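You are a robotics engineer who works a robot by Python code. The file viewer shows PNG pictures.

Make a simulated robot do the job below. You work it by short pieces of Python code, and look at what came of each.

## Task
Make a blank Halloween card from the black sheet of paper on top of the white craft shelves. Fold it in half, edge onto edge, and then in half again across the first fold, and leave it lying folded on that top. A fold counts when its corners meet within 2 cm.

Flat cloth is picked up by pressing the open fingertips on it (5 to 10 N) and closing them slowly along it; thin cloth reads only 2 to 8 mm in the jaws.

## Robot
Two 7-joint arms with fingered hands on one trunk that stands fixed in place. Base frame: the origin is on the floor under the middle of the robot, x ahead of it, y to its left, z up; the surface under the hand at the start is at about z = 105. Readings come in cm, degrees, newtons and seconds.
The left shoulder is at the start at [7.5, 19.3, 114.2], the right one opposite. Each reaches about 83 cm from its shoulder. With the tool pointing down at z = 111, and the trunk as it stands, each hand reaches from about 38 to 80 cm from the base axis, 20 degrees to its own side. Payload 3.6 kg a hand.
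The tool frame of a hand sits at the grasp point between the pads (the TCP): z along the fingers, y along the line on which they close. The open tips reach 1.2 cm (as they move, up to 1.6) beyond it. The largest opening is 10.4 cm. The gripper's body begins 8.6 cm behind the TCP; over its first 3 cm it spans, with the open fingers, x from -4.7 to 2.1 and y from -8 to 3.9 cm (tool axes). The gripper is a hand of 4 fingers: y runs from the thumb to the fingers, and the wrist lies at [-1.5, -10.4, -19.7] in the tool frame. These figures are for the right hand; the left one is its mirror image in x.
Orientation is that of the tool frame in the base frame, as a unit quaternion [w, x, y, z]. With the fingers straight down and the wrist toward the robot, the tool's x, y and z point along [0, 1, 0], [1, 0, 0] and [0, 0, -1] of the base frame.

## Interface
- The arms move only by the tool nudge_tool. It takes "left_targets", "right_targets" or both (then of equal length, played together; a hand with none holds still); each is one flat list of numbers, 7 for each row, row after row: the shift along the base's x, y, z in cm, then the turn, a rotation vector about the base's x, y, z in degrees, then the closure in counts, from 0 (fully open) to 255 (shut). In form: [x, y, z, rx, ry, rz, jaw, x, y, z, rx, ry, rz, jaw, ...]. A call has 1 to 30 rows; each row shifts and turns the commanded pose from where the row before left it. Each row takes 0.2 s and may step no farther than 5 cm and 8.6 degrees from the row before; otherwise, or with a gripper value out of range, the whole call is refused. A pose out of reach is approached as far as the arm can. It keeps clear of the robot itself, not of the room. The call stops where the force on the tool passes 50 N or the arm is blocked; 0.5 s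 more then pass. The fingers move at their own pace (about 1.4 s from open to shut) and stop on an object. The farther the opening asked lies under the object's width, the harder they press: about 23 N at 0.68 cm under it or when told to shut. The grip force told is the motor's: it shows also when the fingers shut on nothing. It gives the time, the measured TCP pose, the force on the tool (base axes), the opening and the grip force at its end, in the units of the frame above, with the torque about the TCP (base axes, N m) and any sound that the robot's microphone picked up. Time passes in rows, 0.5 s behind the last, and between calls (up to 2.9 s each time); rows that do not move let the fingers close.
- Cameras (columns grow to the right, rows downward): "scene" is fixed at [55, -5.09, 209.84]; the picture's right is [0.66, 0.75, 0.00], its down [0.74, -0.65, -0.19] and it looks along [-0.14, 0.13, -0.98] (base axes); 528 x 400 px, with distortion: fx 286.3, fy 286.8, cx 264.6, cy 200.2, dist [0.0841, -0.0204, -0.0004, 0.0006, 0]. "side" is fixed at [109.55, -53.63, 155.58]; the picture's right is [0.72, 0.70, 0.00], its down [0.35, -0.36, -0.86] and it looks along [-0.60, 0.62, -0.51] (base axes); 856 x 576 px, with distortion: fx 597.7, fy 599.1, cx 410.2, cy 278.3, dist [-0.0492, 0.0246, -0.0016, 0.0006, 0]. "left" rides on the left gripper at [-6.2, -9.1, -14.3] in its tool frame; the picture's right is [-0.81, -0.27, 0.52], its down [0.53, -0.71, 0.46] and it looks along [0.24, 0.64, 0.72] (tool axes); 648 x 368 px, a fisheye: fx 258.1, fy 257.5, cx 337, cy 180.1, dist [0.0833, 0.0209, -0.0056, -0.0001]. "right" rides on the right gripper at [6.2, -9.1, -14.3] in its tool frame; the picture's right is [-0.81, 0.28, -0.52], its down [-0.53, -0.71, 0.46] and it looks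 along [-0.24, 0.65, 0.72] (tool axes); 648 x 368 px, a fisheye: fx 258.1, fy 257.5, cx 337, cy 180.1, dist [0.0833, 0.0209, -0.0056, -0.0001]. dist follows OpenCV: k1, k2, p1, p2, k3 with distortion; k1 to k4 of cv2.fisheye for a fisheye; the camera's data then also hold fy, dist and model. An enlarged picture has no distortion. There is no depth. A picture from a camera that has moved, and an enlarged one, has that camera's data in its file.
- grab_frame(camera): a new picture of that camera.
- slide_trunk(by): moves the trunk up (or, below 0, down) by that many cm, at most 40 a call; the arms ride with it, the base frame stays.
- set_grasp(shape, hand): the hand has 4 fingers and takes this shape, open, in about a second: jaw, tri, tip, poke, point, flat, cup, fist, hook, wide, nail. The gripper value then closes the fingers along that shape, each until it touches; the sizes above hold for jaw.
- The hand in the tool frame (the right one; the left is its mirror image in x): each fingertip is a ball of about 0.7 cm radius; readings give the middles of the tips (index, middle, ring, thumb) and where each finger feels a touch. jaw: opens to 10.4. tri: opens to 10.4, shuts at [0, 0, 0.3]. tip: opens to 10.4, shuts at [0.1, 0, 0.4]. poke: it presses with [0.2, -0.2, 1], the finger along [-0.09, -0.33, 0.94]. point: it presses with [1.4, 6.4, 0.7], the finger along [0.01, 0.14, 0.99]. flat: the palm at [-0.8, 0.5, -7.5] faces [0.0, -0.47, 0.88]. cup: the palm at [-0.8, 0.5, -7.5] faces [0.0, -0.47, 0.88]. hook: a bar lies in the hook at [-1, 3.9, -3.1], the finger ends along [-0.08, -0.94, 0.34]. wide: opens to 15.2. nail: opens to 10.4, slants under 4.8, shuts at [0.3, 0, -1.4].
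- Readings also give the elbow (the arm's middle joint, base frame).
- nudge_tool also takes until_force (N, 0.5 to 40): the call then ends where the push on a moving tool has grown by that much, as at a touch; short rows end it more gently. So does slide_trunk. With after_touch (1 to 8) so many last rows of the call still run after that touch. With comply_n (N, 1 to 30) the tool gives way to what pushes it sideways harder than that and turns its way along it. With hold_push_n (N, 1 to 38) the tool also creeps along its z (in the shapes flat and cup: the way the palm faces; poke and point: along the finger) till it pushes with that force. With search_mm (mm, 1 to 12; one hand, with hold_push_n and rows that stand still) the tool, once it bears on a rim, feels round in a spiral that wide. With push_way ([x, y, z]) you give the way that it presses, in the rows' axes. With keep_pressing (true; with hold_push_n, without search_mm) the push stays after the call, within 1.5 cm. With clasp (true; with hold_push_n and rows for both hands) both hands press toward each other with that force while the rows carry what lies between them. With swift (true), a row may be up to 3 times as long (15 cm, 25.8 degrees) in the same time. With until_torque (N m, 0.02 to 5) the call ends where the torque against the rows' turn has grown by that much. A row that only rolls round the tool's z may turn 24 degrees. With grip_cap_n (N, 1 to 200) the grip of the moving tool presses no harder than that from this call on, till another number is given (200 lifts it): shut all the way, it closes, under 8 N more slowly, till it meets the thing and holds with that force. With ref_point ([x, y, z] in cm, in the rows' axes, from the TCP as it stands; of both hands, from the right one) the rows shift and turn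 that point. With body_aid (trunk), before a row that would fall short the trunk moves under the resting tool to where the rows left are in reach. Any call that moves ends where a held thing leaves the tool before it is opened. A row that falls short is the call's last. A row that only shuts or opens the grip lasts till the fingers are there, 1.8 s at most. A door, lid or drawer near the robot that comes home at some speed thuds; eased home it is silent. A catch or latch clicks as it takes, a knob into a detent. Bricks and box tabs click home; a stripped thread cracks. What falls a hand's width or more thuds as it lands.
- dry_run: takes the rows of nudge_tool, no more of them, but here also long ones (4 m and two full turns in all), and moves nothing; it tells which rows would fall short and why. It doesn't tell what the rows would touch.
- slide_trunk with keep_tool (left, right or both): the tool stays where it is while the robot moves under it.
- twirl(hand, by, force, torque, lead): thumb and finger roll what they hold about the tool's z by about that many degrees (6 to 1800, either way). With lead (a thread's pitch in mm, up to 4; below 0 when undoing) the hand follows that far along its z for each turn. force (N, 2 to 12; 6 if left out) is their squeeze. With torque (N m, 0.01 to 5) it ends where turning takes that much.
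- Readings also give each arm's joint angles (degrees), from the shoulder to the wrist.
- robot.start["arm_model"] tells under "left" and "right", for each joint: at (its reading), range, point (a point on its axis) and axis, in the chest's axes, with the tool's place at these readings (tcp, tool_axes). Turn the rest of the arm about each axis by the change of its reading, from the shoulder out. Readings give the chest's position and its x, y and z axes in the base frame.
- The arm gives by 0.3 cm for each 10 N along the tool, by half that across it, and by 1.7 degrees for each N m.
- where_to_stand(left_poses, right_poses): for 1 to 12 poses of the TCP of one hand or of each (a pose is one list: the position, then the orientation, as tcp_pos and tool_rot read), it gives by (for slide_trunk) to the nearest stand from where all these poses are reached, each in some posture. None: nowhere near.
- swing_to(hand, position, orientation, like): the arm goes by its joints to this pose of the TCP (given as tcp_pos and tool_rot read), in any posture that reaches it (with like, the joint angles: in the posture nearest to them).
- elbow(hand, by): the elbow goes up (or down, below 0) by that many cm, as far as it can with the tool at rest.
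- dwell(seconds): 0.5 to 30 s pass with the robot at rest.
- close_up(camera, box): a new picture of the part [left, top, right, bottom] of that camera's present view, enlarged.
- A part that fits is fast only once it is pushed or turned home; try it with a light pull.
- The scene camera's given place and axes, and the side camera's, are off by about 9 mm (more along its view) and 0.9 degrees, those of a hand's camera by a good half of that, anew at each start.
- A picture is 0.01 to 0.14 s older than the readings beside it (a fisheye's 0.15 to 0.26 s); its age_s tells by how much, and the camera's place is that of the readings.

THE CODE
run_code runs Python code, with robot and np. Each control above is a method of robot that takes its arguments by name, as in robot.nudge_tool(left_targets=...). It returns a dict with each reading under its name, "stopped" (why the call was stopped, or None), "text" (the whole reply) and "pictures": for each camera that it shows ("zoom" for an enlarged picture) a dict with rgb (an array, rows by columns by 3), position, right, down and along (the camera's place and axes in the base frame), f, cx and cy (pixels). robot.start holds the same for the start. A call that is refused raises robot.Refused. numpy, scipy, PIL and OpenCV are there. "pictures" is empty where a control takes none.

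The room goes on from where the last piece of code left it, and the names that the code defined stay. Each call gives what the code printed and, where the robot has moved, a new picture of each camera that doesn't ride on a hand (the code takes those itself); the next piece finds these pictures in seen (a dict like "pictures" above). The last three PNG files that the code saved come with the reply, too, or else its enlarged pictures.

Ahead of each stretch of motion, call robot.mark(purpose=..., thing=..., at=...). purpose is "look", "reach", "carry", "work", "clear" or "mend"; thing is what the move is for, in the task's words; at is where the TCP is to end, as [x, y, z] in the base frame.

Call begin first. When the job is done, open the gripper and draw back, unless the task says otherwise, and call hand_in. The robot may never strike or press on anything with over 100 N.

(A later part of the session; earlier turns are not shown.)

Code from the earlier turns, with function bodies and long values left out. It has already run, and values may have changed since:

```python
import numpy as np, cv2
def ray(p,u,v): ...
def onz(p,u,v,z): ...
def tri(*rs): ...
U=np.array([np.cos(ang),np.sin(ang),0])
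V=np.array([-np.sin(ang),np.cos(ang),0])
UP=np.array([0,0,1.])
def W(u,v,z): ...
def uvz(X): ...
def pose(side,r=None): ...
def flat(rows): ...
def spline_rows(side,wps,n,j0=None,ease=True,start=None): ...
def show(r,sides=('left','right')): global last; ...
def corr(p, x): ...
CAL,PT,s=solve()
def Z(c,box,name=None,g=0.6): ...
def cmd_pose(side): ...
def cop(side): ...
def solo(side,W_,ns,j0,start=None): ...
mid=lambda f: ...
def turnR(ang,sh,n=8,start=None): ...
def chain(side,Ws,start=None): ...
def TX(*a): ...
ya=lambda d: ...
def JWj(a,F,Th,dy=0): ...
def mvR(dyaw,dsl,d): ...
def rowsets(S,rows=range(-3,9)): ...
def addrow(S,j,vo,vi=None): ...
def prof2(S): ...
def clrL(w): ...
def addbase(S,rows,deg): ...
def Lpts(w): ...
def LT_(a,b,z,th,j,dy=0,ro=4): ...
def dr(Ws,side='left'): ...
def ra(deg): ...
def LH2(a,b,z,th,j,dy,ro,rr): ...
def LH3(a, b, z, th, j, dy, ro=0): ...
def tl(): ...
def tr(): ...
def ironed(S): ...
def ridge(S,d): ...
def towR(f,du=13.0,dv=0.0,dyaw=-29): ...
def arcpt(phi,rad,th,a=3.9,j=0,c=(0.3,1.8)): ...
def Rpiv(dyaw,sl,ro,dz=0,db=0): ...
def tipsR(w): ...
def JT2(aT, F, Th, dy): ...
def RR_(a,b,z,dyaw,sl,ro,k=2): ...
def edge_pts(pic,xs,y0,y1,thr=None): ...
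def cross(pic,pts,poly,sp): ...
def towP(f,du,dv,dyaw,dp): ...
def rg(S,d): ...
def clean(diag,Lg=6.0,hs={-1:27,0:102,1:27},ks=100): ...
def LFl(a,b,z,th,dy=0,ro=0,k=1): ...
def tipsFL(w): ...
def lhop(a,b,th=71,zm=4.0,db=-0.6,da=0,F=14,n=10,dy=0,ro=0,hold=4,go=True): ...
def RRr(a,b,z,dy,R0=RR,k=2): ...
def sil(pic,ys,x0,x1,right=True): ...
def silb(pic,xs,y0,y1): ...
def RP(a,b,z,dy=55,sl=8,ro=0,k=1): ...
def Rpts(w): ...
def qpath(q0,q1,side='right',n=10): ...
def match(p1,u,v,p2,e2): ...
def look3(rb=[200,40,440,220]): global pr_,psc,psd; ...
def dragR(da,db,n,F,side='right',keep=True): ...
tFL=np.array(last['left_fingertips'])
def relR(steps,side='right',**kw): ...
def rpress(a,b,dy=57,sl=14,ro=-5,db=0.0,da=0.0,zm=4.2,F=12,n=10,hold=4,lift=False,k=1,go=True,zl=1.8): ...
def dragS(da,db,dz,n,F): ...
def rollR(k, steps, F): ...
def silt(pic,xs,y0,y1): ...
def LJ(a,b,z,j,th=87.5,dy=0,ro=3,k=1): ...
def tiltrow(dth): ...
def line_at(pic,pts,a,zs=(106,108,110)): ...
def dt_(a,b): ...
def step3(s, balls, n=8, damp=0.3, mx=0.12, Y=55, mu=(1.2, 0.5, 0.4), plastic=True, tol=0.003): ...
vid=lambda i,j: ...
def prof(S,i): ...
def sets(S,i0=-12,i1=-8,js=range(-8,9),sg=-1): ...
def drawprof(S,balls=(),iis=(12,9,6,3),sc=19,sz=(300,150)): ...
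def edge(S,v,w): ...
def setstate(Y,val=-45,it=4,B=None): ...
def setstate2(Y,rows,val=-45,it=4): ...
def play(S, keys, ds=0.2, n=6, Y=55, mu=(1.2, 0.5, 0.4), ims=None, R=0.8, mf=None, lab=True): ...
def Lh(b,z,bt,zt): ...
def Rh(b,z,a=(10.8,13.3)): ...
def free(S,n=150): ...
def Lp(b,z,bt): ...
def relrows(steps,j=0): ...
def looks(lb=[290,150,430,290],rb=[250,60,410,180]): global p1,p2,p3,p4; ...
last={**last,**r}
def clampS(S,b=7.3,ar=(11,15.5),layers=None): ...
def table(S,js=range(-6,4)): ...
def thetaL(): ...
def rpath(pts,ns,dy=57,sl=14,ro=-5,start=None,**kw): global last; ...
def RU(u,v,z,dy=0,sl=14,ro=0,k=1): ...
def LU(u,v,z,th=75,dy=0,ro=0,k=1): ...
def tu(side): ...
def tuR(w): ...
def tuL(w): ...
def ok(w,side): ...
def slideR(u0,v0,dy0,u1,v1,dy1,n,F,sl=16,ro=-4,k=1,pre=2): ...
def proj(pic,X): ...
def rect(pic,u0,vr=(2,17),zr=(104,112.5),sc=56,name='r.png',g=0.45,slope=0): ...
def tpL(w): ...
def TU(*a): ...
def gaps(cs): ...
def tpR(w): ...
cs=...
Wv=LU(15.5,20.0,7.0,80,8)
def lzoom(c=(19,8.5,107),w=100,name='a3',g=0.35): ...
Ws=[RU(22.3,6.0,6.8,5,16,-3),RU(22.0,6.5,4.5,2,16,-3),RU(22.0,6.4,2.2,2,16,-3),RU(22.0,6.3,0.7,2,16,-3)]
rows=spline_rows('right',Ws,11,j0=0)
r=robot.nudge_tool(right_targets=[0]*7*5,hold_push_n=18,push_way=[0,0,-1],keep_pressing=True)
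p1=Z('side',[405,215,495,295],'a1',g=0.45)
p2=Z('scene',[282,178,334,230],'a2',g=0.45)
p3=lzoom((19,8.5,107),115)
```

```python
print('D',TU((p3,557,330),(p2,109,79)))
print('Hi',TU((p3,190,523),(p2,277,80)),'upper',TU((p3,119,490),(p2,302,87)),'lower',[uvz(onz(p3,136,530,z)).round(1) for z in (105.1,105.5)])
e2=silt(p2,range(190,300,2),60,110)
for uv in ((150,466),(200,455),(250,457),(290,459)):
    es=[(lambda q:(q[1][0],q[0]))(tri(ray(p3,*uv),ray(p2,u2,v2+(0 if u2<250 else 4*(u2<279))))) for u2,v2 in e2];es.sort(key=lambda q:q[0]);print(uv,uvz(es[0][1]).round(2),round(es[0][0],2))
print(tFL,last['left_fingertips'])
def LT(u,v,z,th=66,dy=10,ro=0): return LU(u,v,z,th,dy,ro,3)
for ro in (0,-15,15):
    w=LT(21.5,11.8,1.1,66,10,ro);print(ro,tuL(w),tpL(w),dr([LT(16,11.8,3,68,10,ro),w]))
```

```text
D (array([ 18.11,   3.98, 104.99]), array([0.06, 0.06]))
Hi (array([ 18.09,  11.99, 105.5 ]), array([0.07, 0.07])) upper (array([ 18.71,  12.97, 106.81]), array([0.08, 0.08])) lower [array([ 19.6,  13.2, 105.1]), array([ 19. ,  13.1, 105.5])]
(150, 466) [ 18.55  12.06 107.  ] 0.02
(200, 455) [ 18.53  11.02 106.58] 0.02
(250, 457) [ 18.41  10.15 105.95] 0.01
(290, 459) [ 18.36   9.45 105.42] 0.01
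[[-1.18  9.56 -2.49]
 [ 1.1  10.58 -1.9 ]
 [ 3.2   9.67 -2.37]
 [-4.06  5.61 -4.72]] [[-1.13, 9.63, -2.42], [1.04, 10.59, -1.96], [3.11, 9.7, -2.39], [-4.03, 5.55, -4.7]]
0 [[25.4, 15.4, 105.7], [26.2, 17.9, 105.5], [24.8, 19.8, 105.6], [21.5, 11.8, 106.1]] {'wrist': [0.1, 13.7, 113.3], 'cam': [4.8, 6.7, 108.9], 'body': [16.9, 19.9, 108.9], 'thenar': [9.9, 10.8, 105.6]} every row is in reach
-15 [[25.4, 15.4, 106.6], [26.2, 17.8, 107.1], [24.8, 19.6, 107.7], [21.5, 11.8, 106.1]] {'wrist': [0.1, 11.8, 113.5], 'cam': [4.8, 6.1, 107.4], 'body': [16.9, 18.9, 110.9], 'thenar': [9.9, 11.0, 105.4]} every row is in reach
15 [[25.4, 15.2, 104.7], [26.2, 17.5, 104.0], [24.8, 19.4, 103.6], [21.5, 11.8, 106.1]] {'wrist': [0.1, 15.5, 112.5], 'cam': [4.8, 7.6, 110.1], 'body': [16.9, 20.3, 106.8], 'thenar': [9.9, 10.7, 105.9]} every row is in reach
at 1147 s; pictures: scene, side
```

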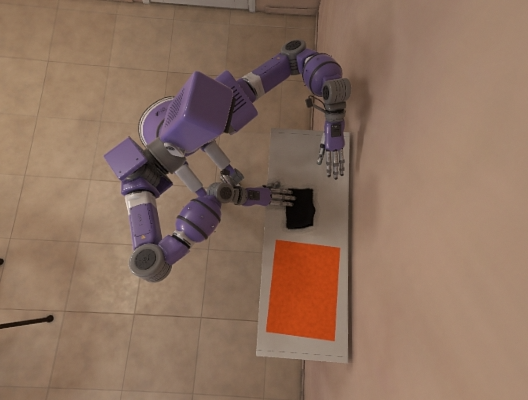

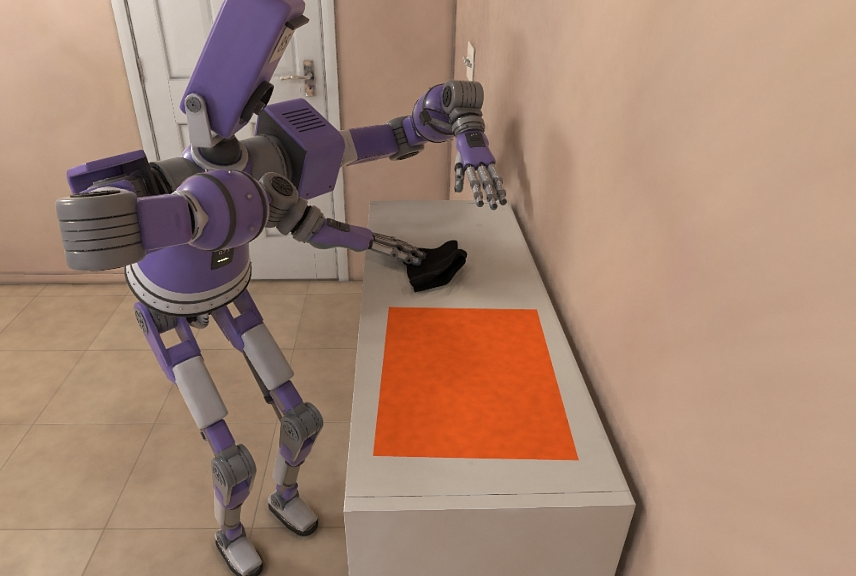

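```python
PT=dict(th=68,dy=8,ro=-12)
Ws=[LT(14,12.5,4.5,72,8,-6),LT(16.9,11.6,2.0,**PT)]
print(tuL(LT(22,13.3,1.05,**PT)),tpL(LT(22,13.3,1.05,**PT)),dr(Ws+[LT(18.5,11.6,1.0,**PT),LT(22,13.3,1.05,**PT)]))
rows=spline_rows('left',Ws,9,j0=0)
robot.mark(purpose='mend',thing='black sheet: push the tucked fold out',at=LT(22,13.3,1.05,**PT)[0].round(1).tolist())
r=robot.nudge_tool(left_targets=flat(rows));show(r)
p1=Z('side',[430,225,490,275],'a1',g=0.45);p2=Z('scene',[295,175,325,200],'a2',g=0.45);p3=lzoom((18.5,11,106),70)
```

```text
[[26.1, 16.8, 106.2], [26.9, 19.2, 106.5], [25.6, 21.1, 107.0], [22.0, 13.3, 106.0]] {'wrist': [1.0, 14.3, 114.3], 'cam': [5.2, 8.2, 108.4], 'body': [17.8, 20.8, 110.7], 'thenar': [10.3, 12.8, 105.9]} every row is in reach
t 1149.8 stopped None
left tcp uvz [ 13.01  16.53 101.3 ] F [0.4, -0.1, 0.5] T [-0.03, 0.02, -0.01] gap 9.6 grip 0.1 q [-3.0, 76.4, 43.1, 130.2, 82.7, -42.9, -8.3] elbow [-30.92   4.59 108.2 ]
   tips [[21.1, 15.35, 107.06], [21.84, 17.62, 107.46], [20.57, 19.48, 107.91], [16.92, 11.78, 106.9]]
right tcp uvz [ 21.52  -3.34 100.8 ] F [1.2, 2.4, 19.0] T [1.29, -1.07, -0.04] gap 0.04 grip 0.1 q [139.0, 28.3, -100.2, 136.2, 47.3, -56.8, 76.2] elbow [ 45.35 -35.96 122.74]
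   tips [[19.64, 5.14, 105.7], [21.93, 6.43, 105.73], [24.06, 5.45, 105.93], [16.95, 0.58, 106.58]]
  | right_still pressing with: 18
  | left joints allow a turn about the tool's z of: [190.0, -40.0]
  | chest position: [5.78, 0.05, 115.04]
at 1150 s; pictures: scene, side, a1.png, a2.png, a3.png
```

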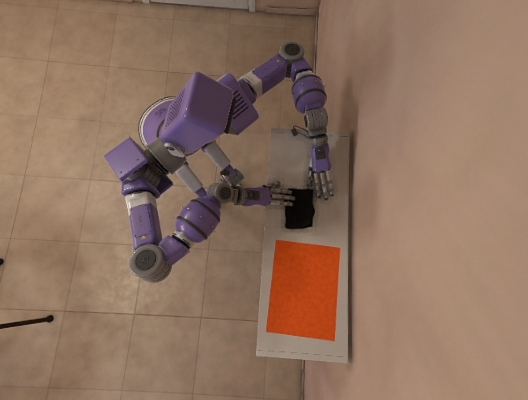

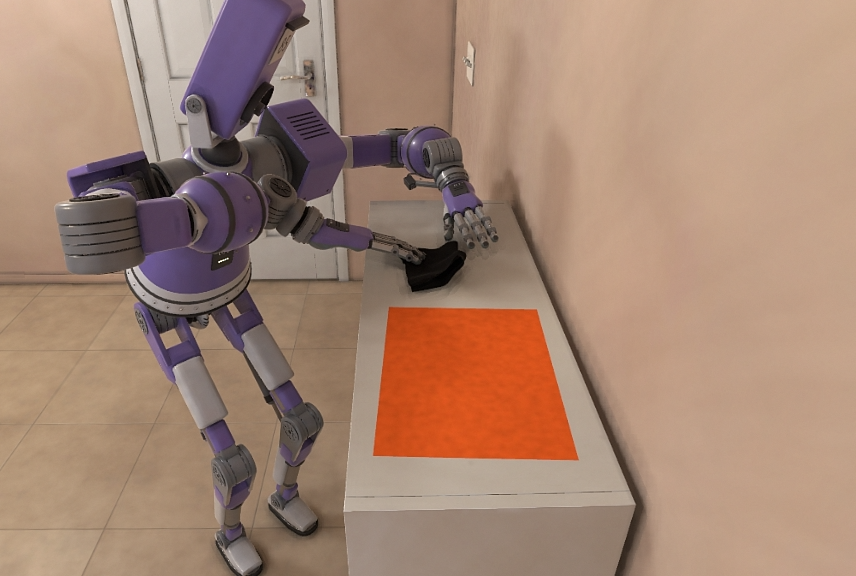

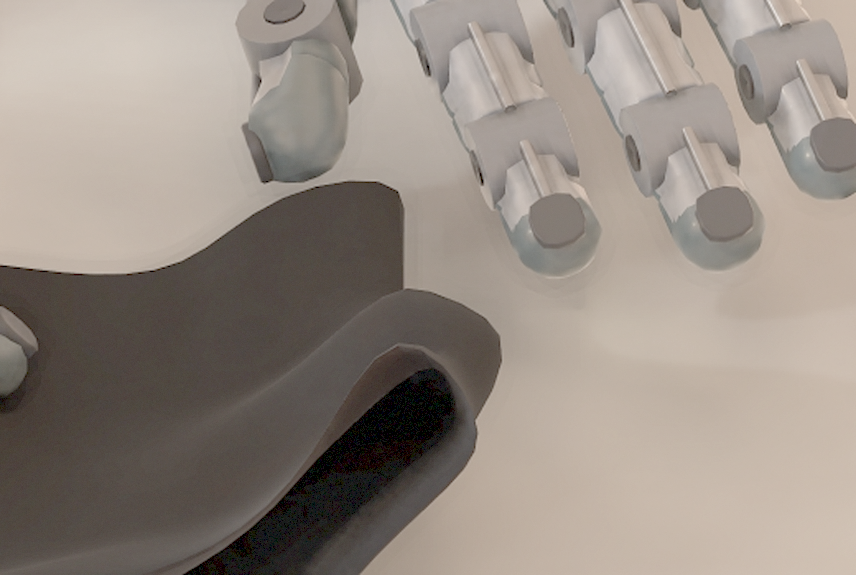

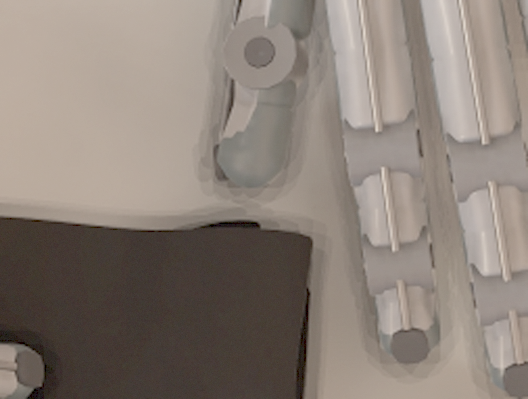

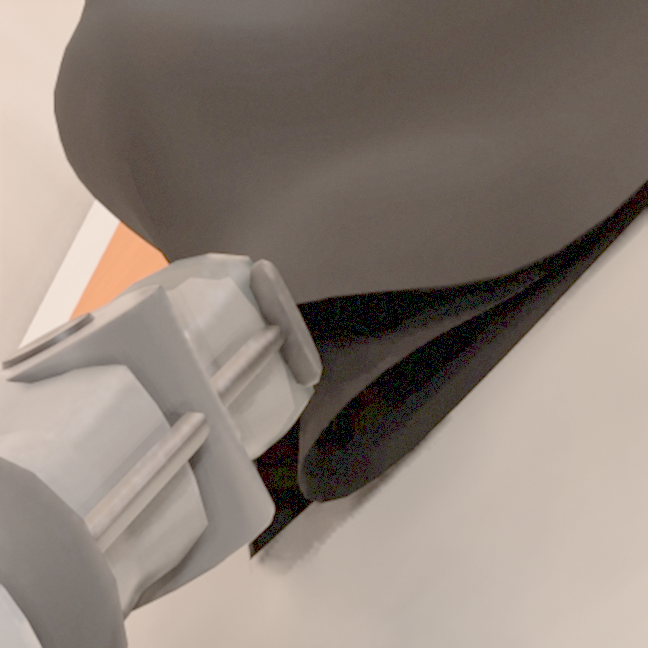

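```python
def lrel(steps,**kw):
    global last
    rows=[[*(U*du+V*dv+UP*dz),0,0,0,0] for du,dv,dz in steps]
    r=robot.nudge_tool(left_targets=flat(rows),**kw);last={**last,**r};print(r['stopped'],'L',r['left_contact_force'],'R',r['right_contact_force'],tu('left'),[l for l in r['text'].split('\n') if 'left_touch' in l]);return r
def lk():
    global p1,p2,p3
    p1=Z('side',[430,225,490,275],'a1',g=0.45);p2=Z('scene',[295,177,328,202],'a2',g=0.45);p3=lzoom((18.5,11,106),75)
r=lrel([(0.5,-0.05,-0.05),(0.3,0,-0.3),(0.1,0,-0.45),(0.4,0,-0.05),(0.5,0,0),(0.4,0.05,0)],until_force=6);lk()
```

```text
None L [-1.0, 1.3, 0.8] R [1.5, -0.2, 18.6] [[23.2, 15.5, 106.3], [23.9, 17.7, 106.7], [22.7, 19.6, 107.1], [19.0, 11.8, 106.2]] []
at 1152 s; pictures: scene, side, a1.png, a2.png, a3.png
```

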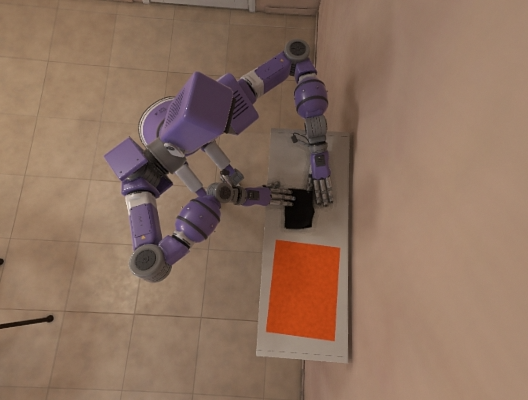

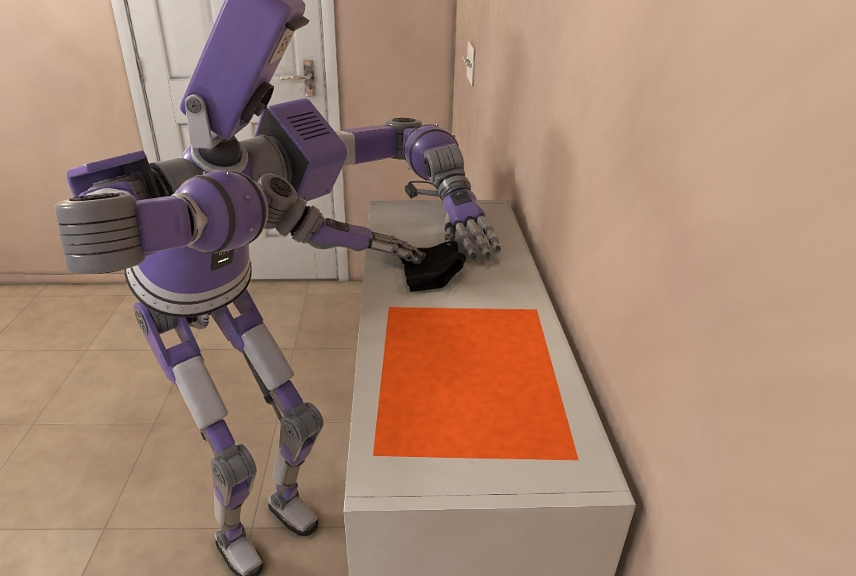

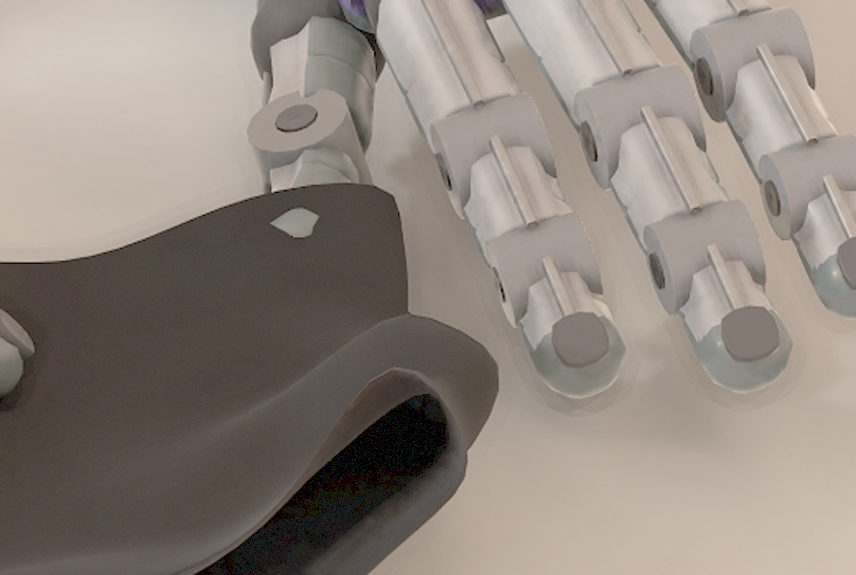

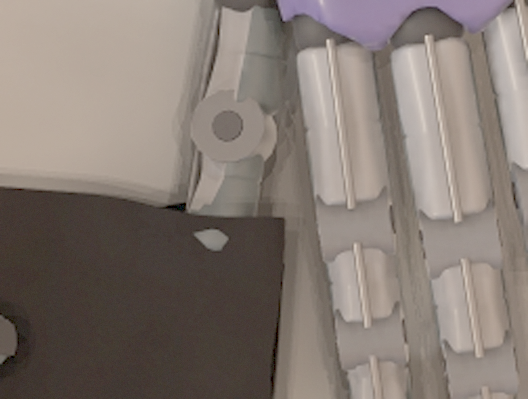

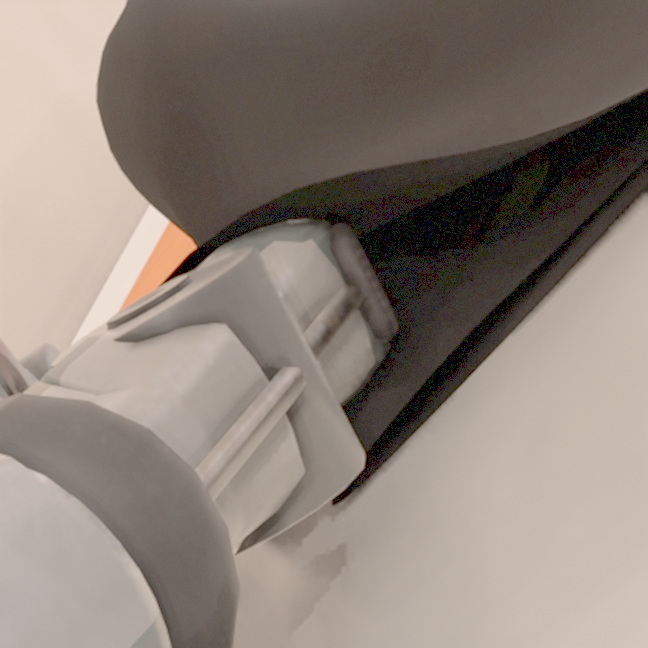

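```python
r=lrel([(0.5,0.1,0.05),(0.4,0.3,0.05),(0.3,0.5,0.05),(0.1,0.5,0)],until_force=6);lk()
```

```text
None L [-2.2, -1.6, -0.7] R [0.9, 1.4, 18.3] [[24.5, 16.7, 106.3], [25.3, 18.9, 106.7], [24.0, 20.8, 107.2], [20.4, 13.0, 106.2]] []
at 1153 s; pictures: scene, side, a1.png, a2.png, a3.png
```

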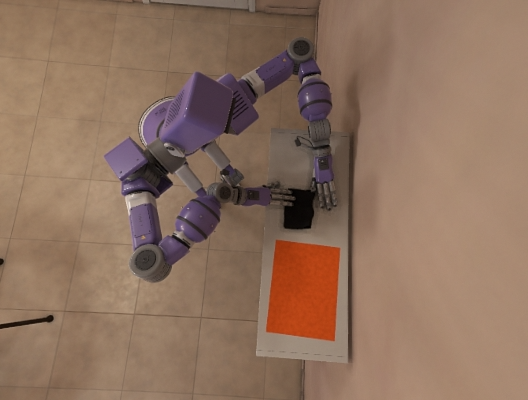

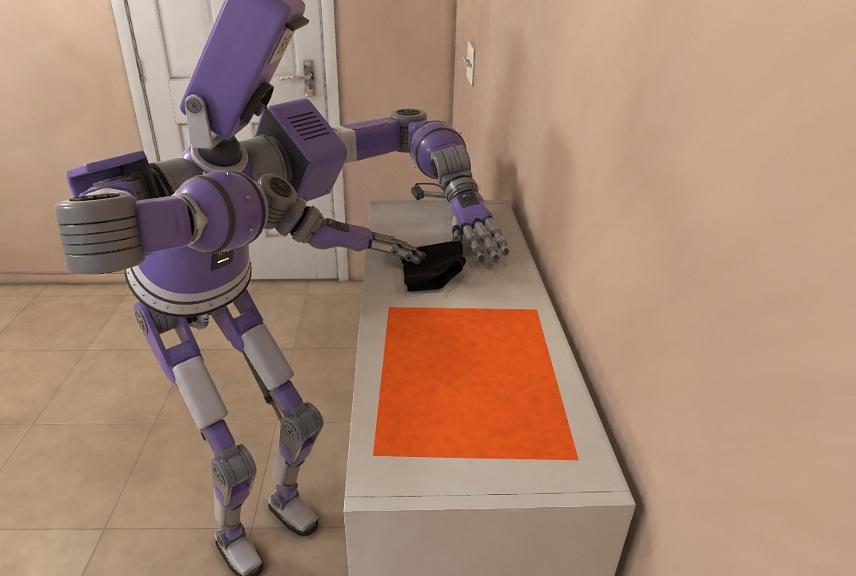

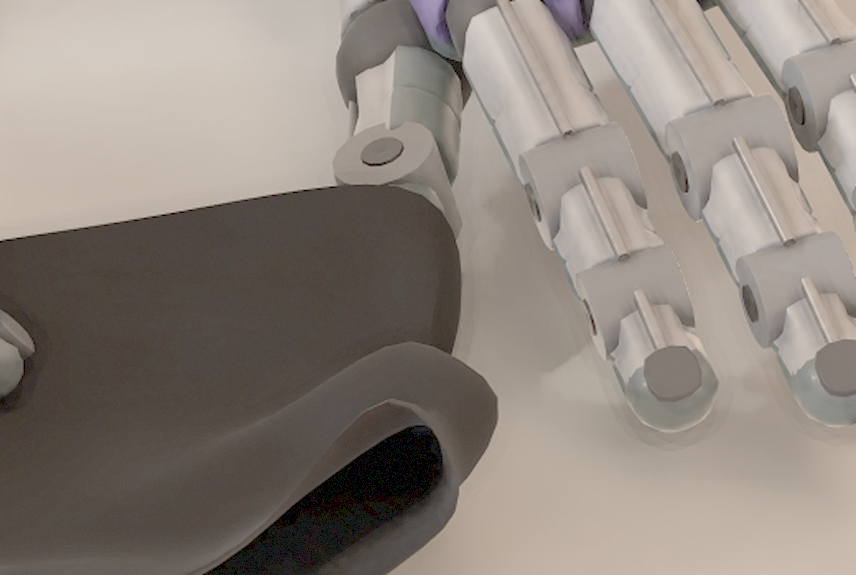

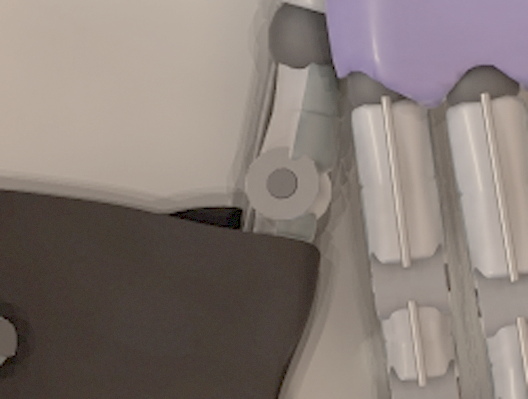

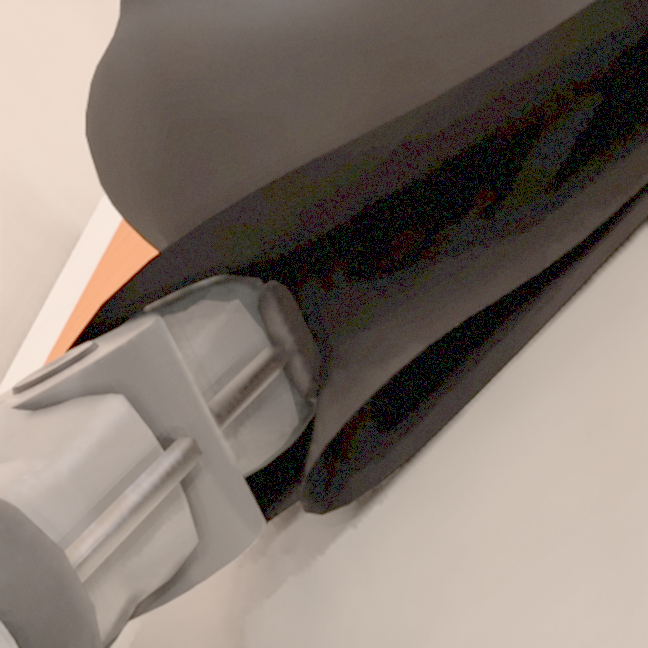

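```python
r=lrel([(0.4,-0.25,0.1),(0.5,-0.1,0.1),(0.5,0,0.1)],until_force=5);lk()
```

```text
None L [-2.3, -0.7, -0.6] R [1.9, 0.8, 17.8] [[25.8, 16.3, 106.7], [26.6, 18.5, 107.2], [25.3, 20.4, 107.6], [21.7, 12.8, 106.7]] []
at 1154 s; pictures: scene, side, a1.png, a2.png, a3.png
```

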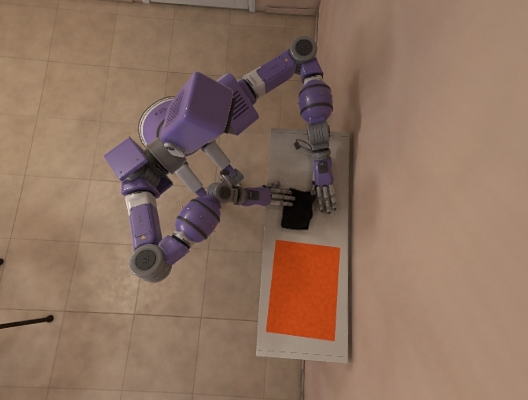

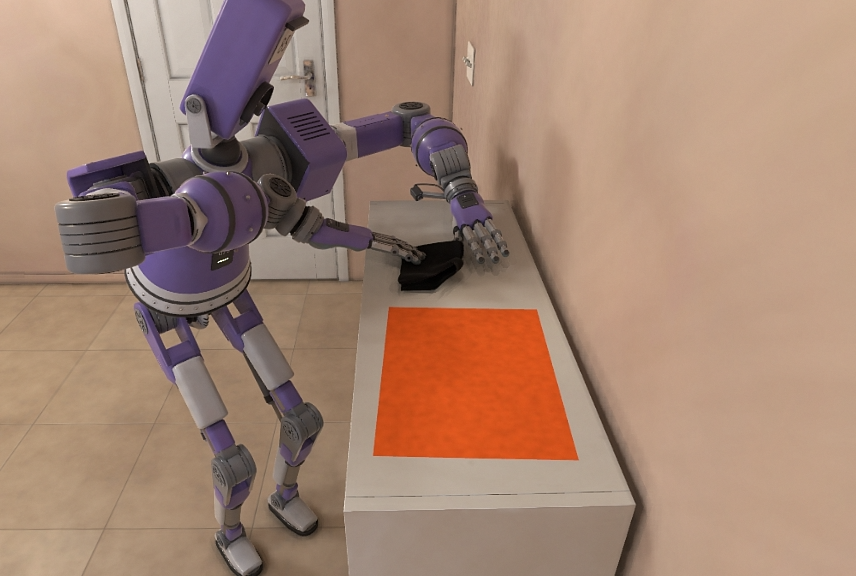

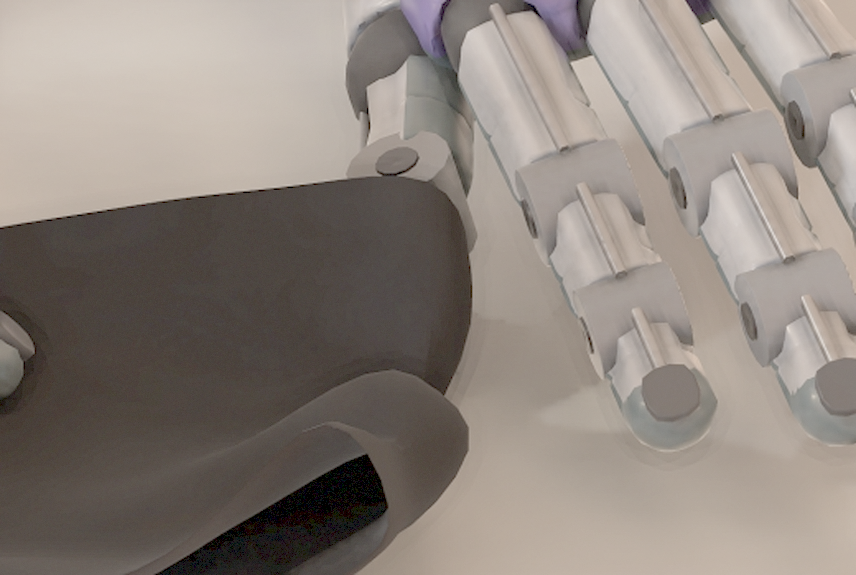

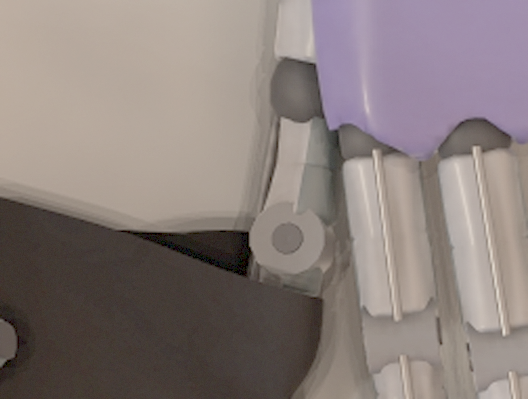

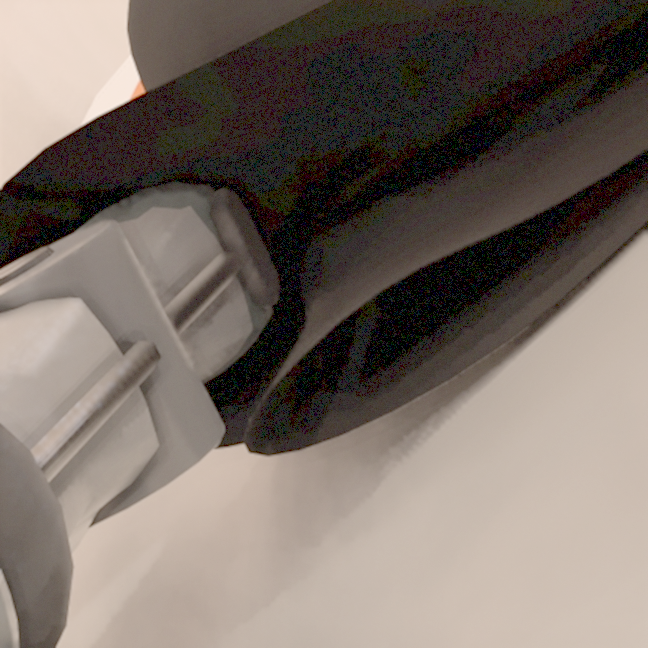

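```python
p1=Z('side',[390,225,490,305],'a1',g=0.45);p2=Z('scene',[275,178,334,235],'a2',g=0.45);p3=lzoom((20,9,107),150)
```

```text
at 1154 s; pictures: a1.png, a2.png, a3.png
```

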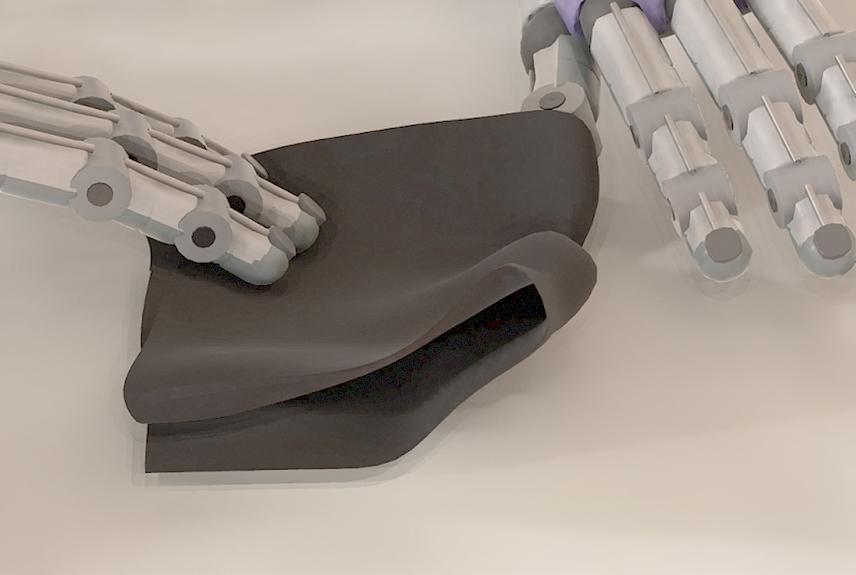

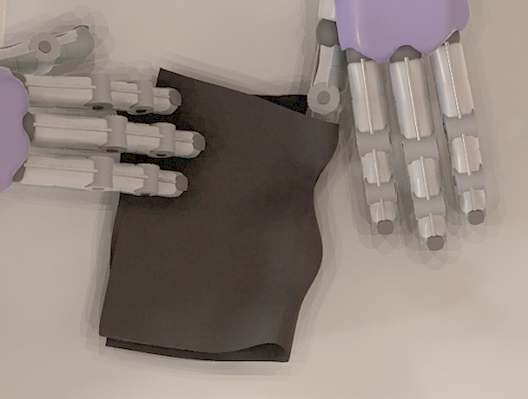

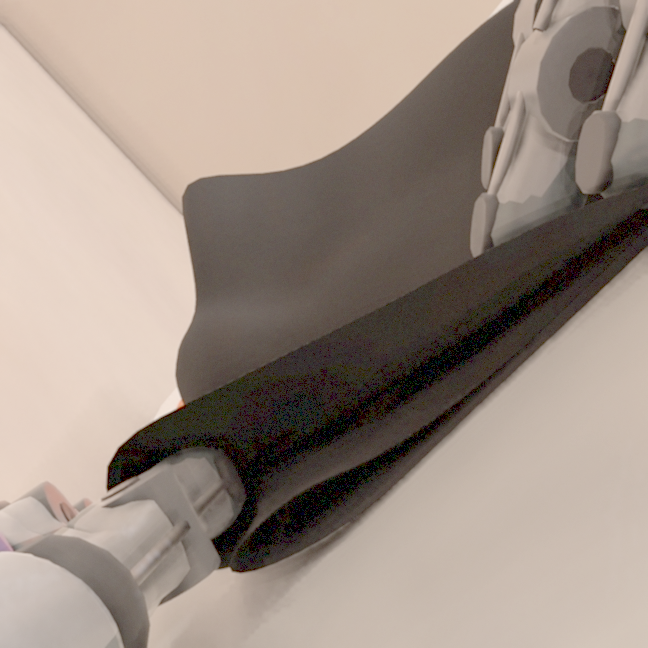

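```python
p,R=pose('left')
Wv=LU(15.5,20.0,7.0,80,8)
Ws=[(p-V*0.25-U*0.9,R,0),(p-V*0.25-U*3.0,R,0),(p-V*0.1-U*5.5+UP*0.3,R,0)]
rows=solo('left',Ws,[2,2,2],0,start=(p,R))+spline_rows('left',[Wv],7,j0=0,start=Ws[-1][:2])
print(robot.dry_run(left_targets=flat(rows))['text'][:60])
robot.mark(purpose='mend',thing='black sheet: thumb out of the fold',at=Wv[0].round(1).tolist())
r=robot.nudge_tool(left_targets=flat(rows));show(r)
p1=Z('side',[390,225,490,305],'a1',g=0.45);p2=Z('scene',[275,178,334,235],'a2',g=0.45);p3=lzoom((19,8.5,107),115)
```

```text
every row is in reach
left fingertips at the last pose, as n
t 1157.0 stopped None
left tcp uvz [  5.8   17.52 108.26] F [0.5, -0.2, 0.0] T [0.01, 0.02, -0.02] gap 9.6 grip 0.1 q [5.2, 81.3, 55.2, 116.5, 105.8, -74.3, -11.0] elbow [-29.74   6.37 111.16]
   tips [[14.93, 17.65, 112.31], [15.65, 19.94, 112.02], [14.42, 21.86, 112.29], [11.14, 14.13, 113.9]]
right tcp uvz [ 21.69  -3.43 100.86] F [1.1, 0.4, 18.9] T [1.26, -1.12, -0.13] gap 9.56 grip 0.1 q [139.1, 28.4, -100.2, 136.3, 47.6, -57.0, 76.2] elbow [ 45.57 -36.34 122.84]
   tips [[19.83, 5.07, 105.73], [22.01, 6.31, 105.71], [24.25, 5.37, 105.95], [17.13, 0.52, 106.63]]
  | right_still pressing with: 18
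  | left joints allow a turn about the tool's z of: [160.0, -190.0]
  | chest position: [5.79, 0.03, 115.04]
at 1157 s; pictures: scene, side, a1.png, a2.png, a3.png
```

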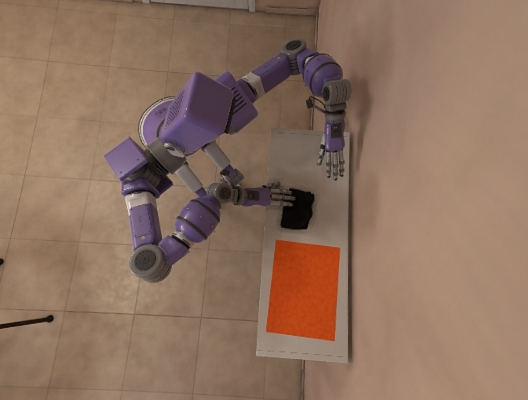

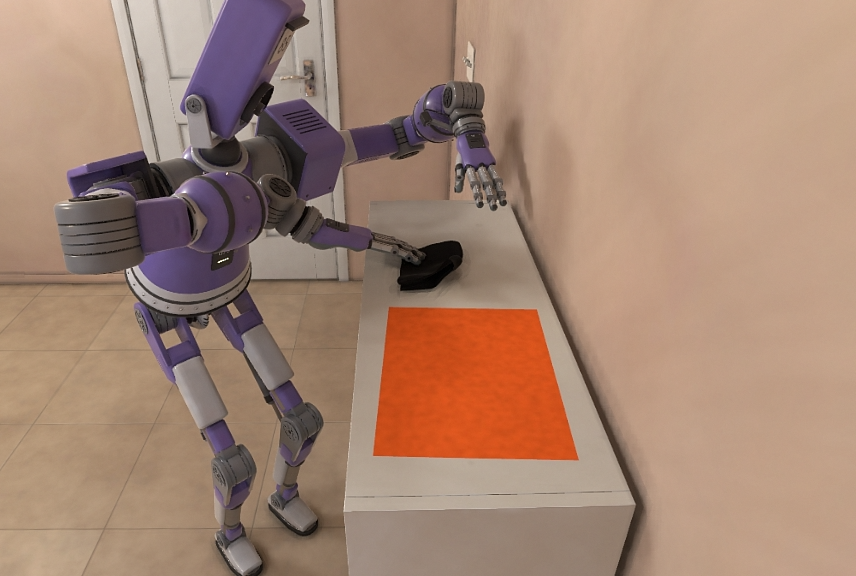

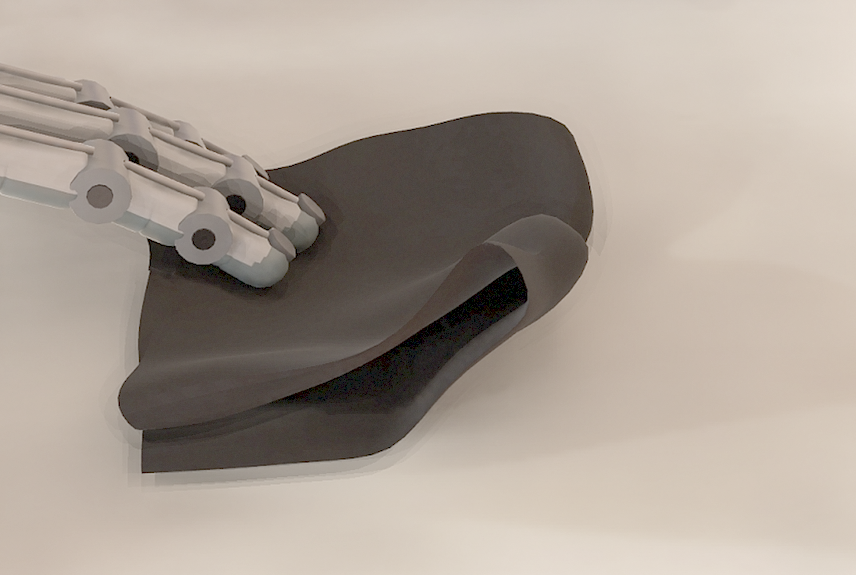

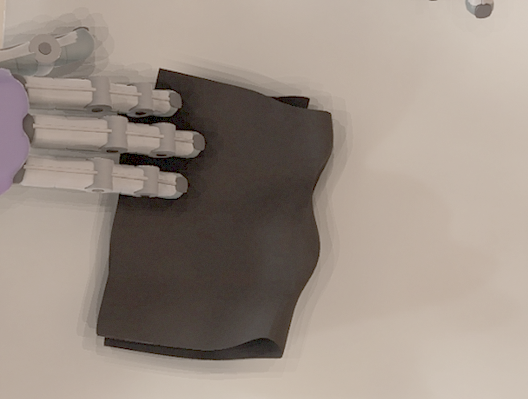

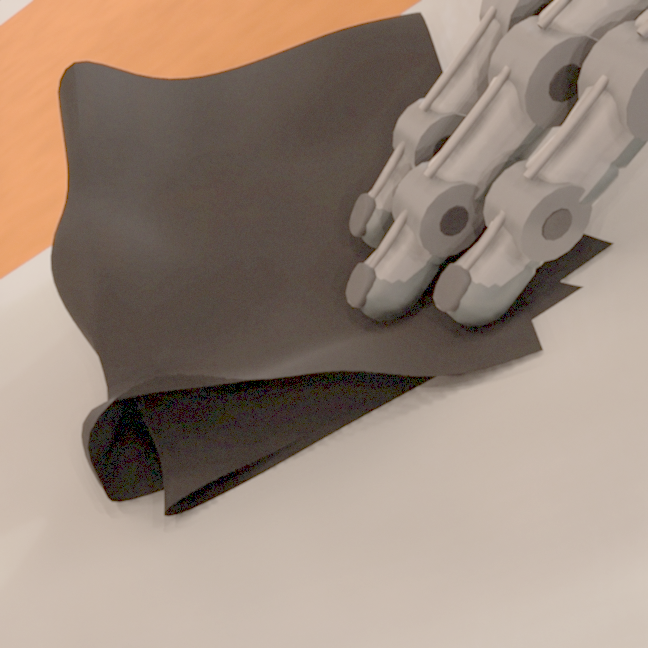

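```python
def liftR(Wr,mid=None,n=9,purpose='clear'):
    p,R=pose('right');pc,Rc=cmd_pose('right')
    Ws=[(p+UP*1.8,Rc,0),(p+UP*4.2,Rc,0),Wr]
    rows=spline_rows('right',Ws,n,j0=0,start=(pc,Rc));t=robot.dry_run(right_targets=flat(rows))['text'][:60];print(t)
    if not t.startswith('every'): return
    robot.mark(purpose=purpose,thing='black sheet',at=Wr[0].round(1).tolist())
    r=robot.nudge_tool(right_targets=flat(rows));show(r,('right',))
def look_all(c=(19,8,107.5),w=125):
    global p1,p2,p3
    p1=Z('side',[385,215,495,305],'a1',g=0.45);p2=Z('scene',[275,178,334,235],'a2',g=0.45);p3=lzoom(c,w)
liftR(RU(25,1.5,8,10,16,-3),purpose='mend');look_all()
```

```text
every row is in reach
right fingertips at the last pose, as 
t 1159.3 stopped None
right tcp uvz [ 26.01  -8.8  109.52] F [0.3, 0.4, 0.0] T [-0.01, -0.01, 0.02] gap 0.0 grip 0.1 q [150.4, 43.5, -92.9, 131.4, 90.2, -52.0, 37.8] elbow [ 45.78 -45.37 126.48]
   tips [[22.93, -0.07, 113.23], [24.94, 1.39, 113.09], [27.27, 0.86, 113.42], [20.85, -4.79, 114.72]]
  | right joints allow a turn about the tool's z of: [140.0, -200.0]
  | chest position: [5.72, 0.02, 115.42]
at 1159 s; pictures: scene, side, a1.png, a2.png, a3.png
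```

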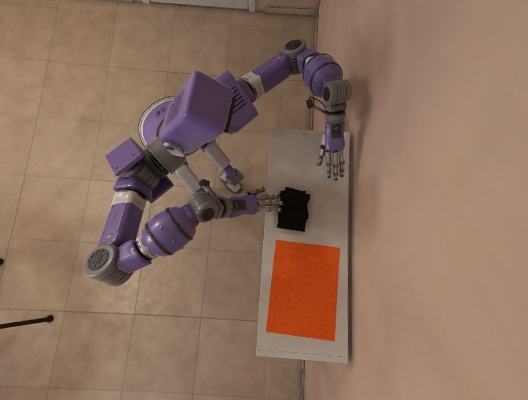

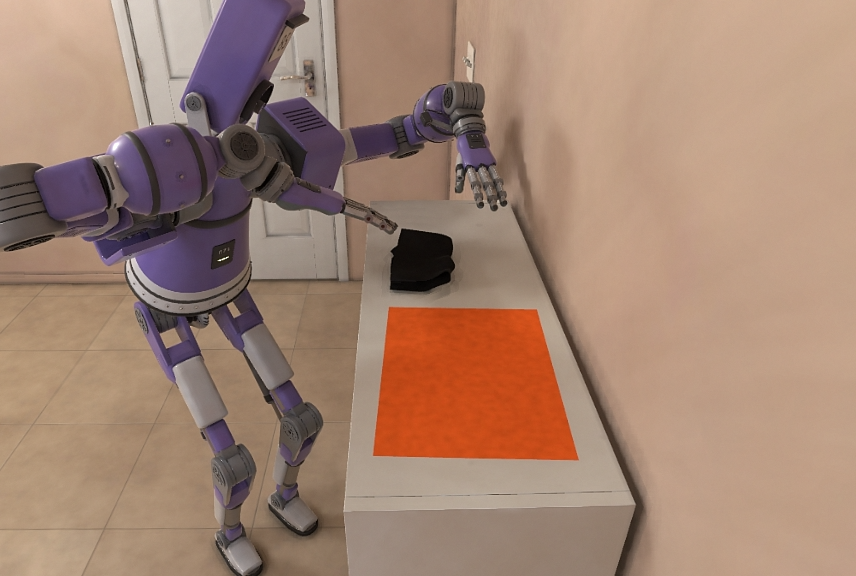

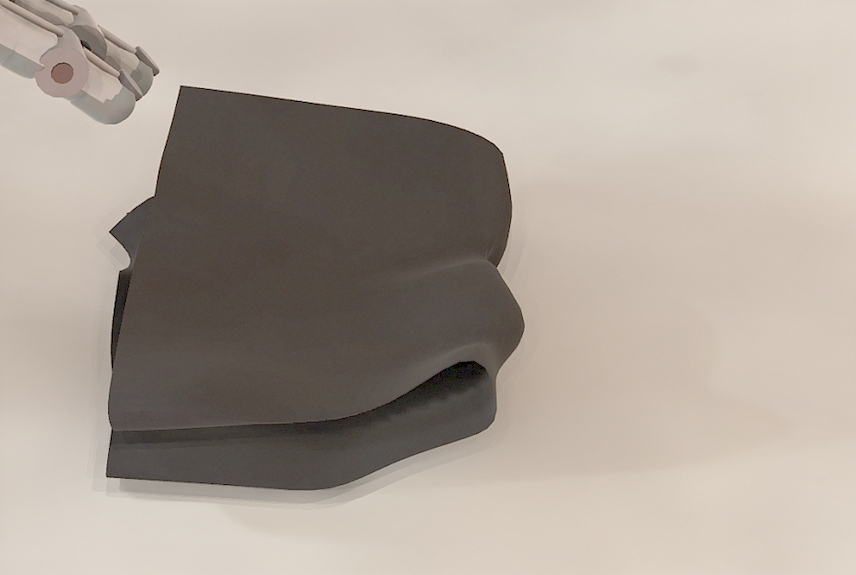

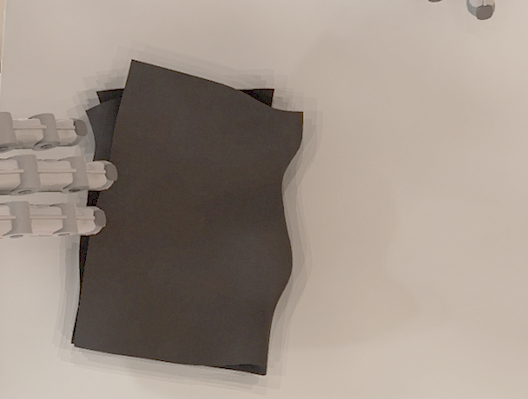

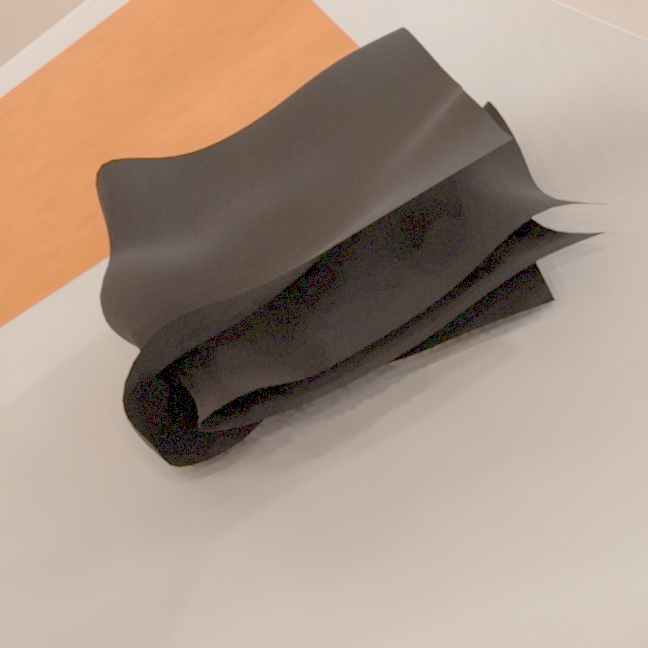

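```python
cs={'D':TU((p3,513,139),(p2,132,59),(p1,180,86)),'A':TU((p3,607,204),(p2,85,109),(p1,108,232)),'B':TU((p3,605,233),(p2,95,91)),'C':(uvz(onz(p3,554,299,105.05)).round(2),0)}
for k,v in cs.items(): print(k,v)
print(gaps(cs))
print('M1',TU((p1,111,428),(p2,75,348)),'M2',TU((p1,106,476),(p2,71,343)),'K',TU((p1,494,425),(p2,266,375)),'Hup',TU((p3,124,400),(p2,303,112)),'Hi',TU((p3,199,428),(p2,275,89)))
I=rect(p3,19.0,vr=(0,15),name='r.png',g=0.55);p3b=lzoom((19,11,107),55,'a4',0.3)
```

```text
D (array([ 18.44,   2.82, 109.53]), array([0.18, 0.15, 0.04]))
A (array([ 20.37,   0.68, 106.03]), array([0.12, 0.09, 0.03]))
B (array([ 19.41,   1.18, 106.  ]), array([0.1, 0.1]))
C (array([ 19.63,   2.27, 105.05]), 0)
{'DA': 4.53, 'DB': 4.01, 'DC': 4.67, 'AB': 1.08, 'AC': 2.01, 'BC': 1.46}
M1 (array([ 32.99,   0.39, 107.15]), array([0.04, 0.04])) M2 (array([ 32.59,   0.25, 105.51]), array([0.03, 0.03])) K (array([ 34.12,   9.91, 107.56]), array([0.1, 0.1])) Hup (array([ 20.76,  11.65, 108.22]), array([0.14, 0.14])) Hi (array([ 19.37,  10.38, 107.23]), array([0.11, 0.11]))
at 1159 s; pictures: r.png, a4.png
```

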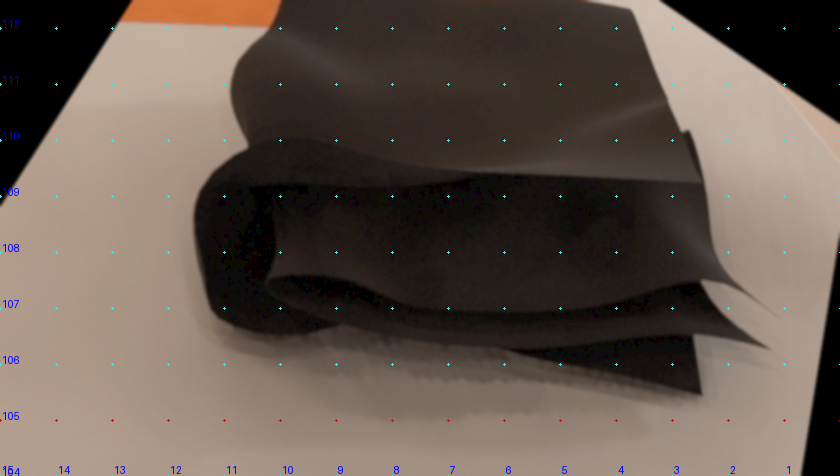

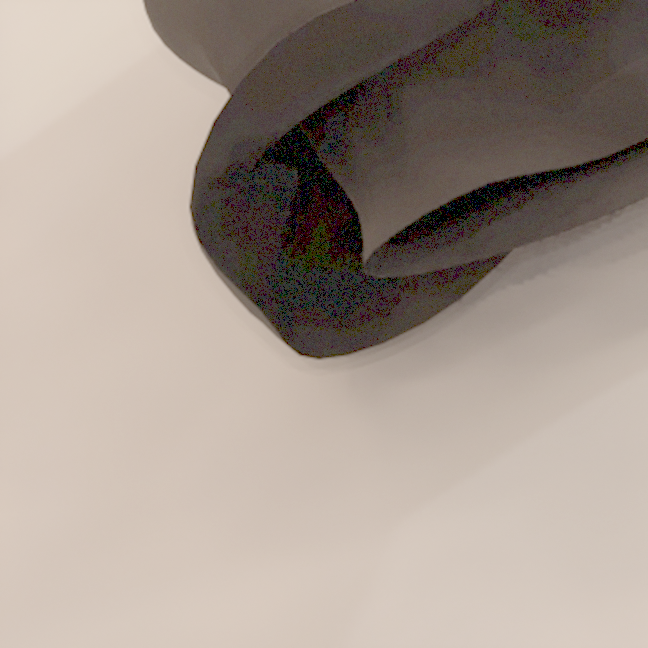

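```python
def hopR(u,v,dy=-10,sl=16,ro=-3,zm=5.5,dv=0,du=0,F=18,lift=None,n=10,hold=5,zl=0.7,thing='black sheet: crease of the second fold'):
    p,R=pose('right');Ws=[];st=(p,R)
    if lift:
        st=cmd_pose('right');Ws=[(p+UP*lift,st[1],0)]
    Ws+=[RU(u+du,v+dv,zm,dy,sl,ro)]
    if zm>2.8: Ws+=[RU(u+0.35*du,v+0.35*dv,2.2,dy,sl,ro)]
    Ws+=[RU(u,v,zl,dy,sl,ro)]
    rows=spline_rows('right',Ws,n,j0=0,start=st);t=robot.dry_run(right_targets=flat(rows))['text'][:200].split('\n')[0]
    if not t.startswith('every'): print(t);return False
    robot.mark(purpose='mend',thing=thing,at=Ws[-1][0].round(1).tolist())
    r=robot.nudge_tool(right_targets=flat(rows));print(r['stopped'],r['right_contact_force'])
    r=robot.nudge_tool(right_targets=[0]*7*hold,hold_push_n=F,push_way=[0,0,-1],keep_pressing=True);show(r,('right',));print('cop',uvz(cop('right')));return True
for dy in (-10,-18,-25): print(dy,[ok(RU(23.6,v,1,dy,16,-3),'right') for v in (8.6,12)],tuR(RU(23.6,8.6,1,dy,16,-3)))
```

```text
-10 ['Y', 'Y'] [[21.1, 7.9, 106.3], [23.6, 8.6, 106.0], [25.6, 7.4, 106.5], [17.6, 4.1, 107.6]]
-18 ['Y', 'Y'] [[21.0, 8.3, 106.3], [23.6, 8.6, 106.0], [25.4, 7.1, 106.5], [17.1, 5.0, 107.6]]
-25 ['Y', 'Y'] [[21.0, 8.6, 106.3], [23.6, 8.6, 106.0], [25.2, 6.9, 106.5], [16.7, 5.8, 107.6]]
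at 1159 s; pictures: scene, side
```

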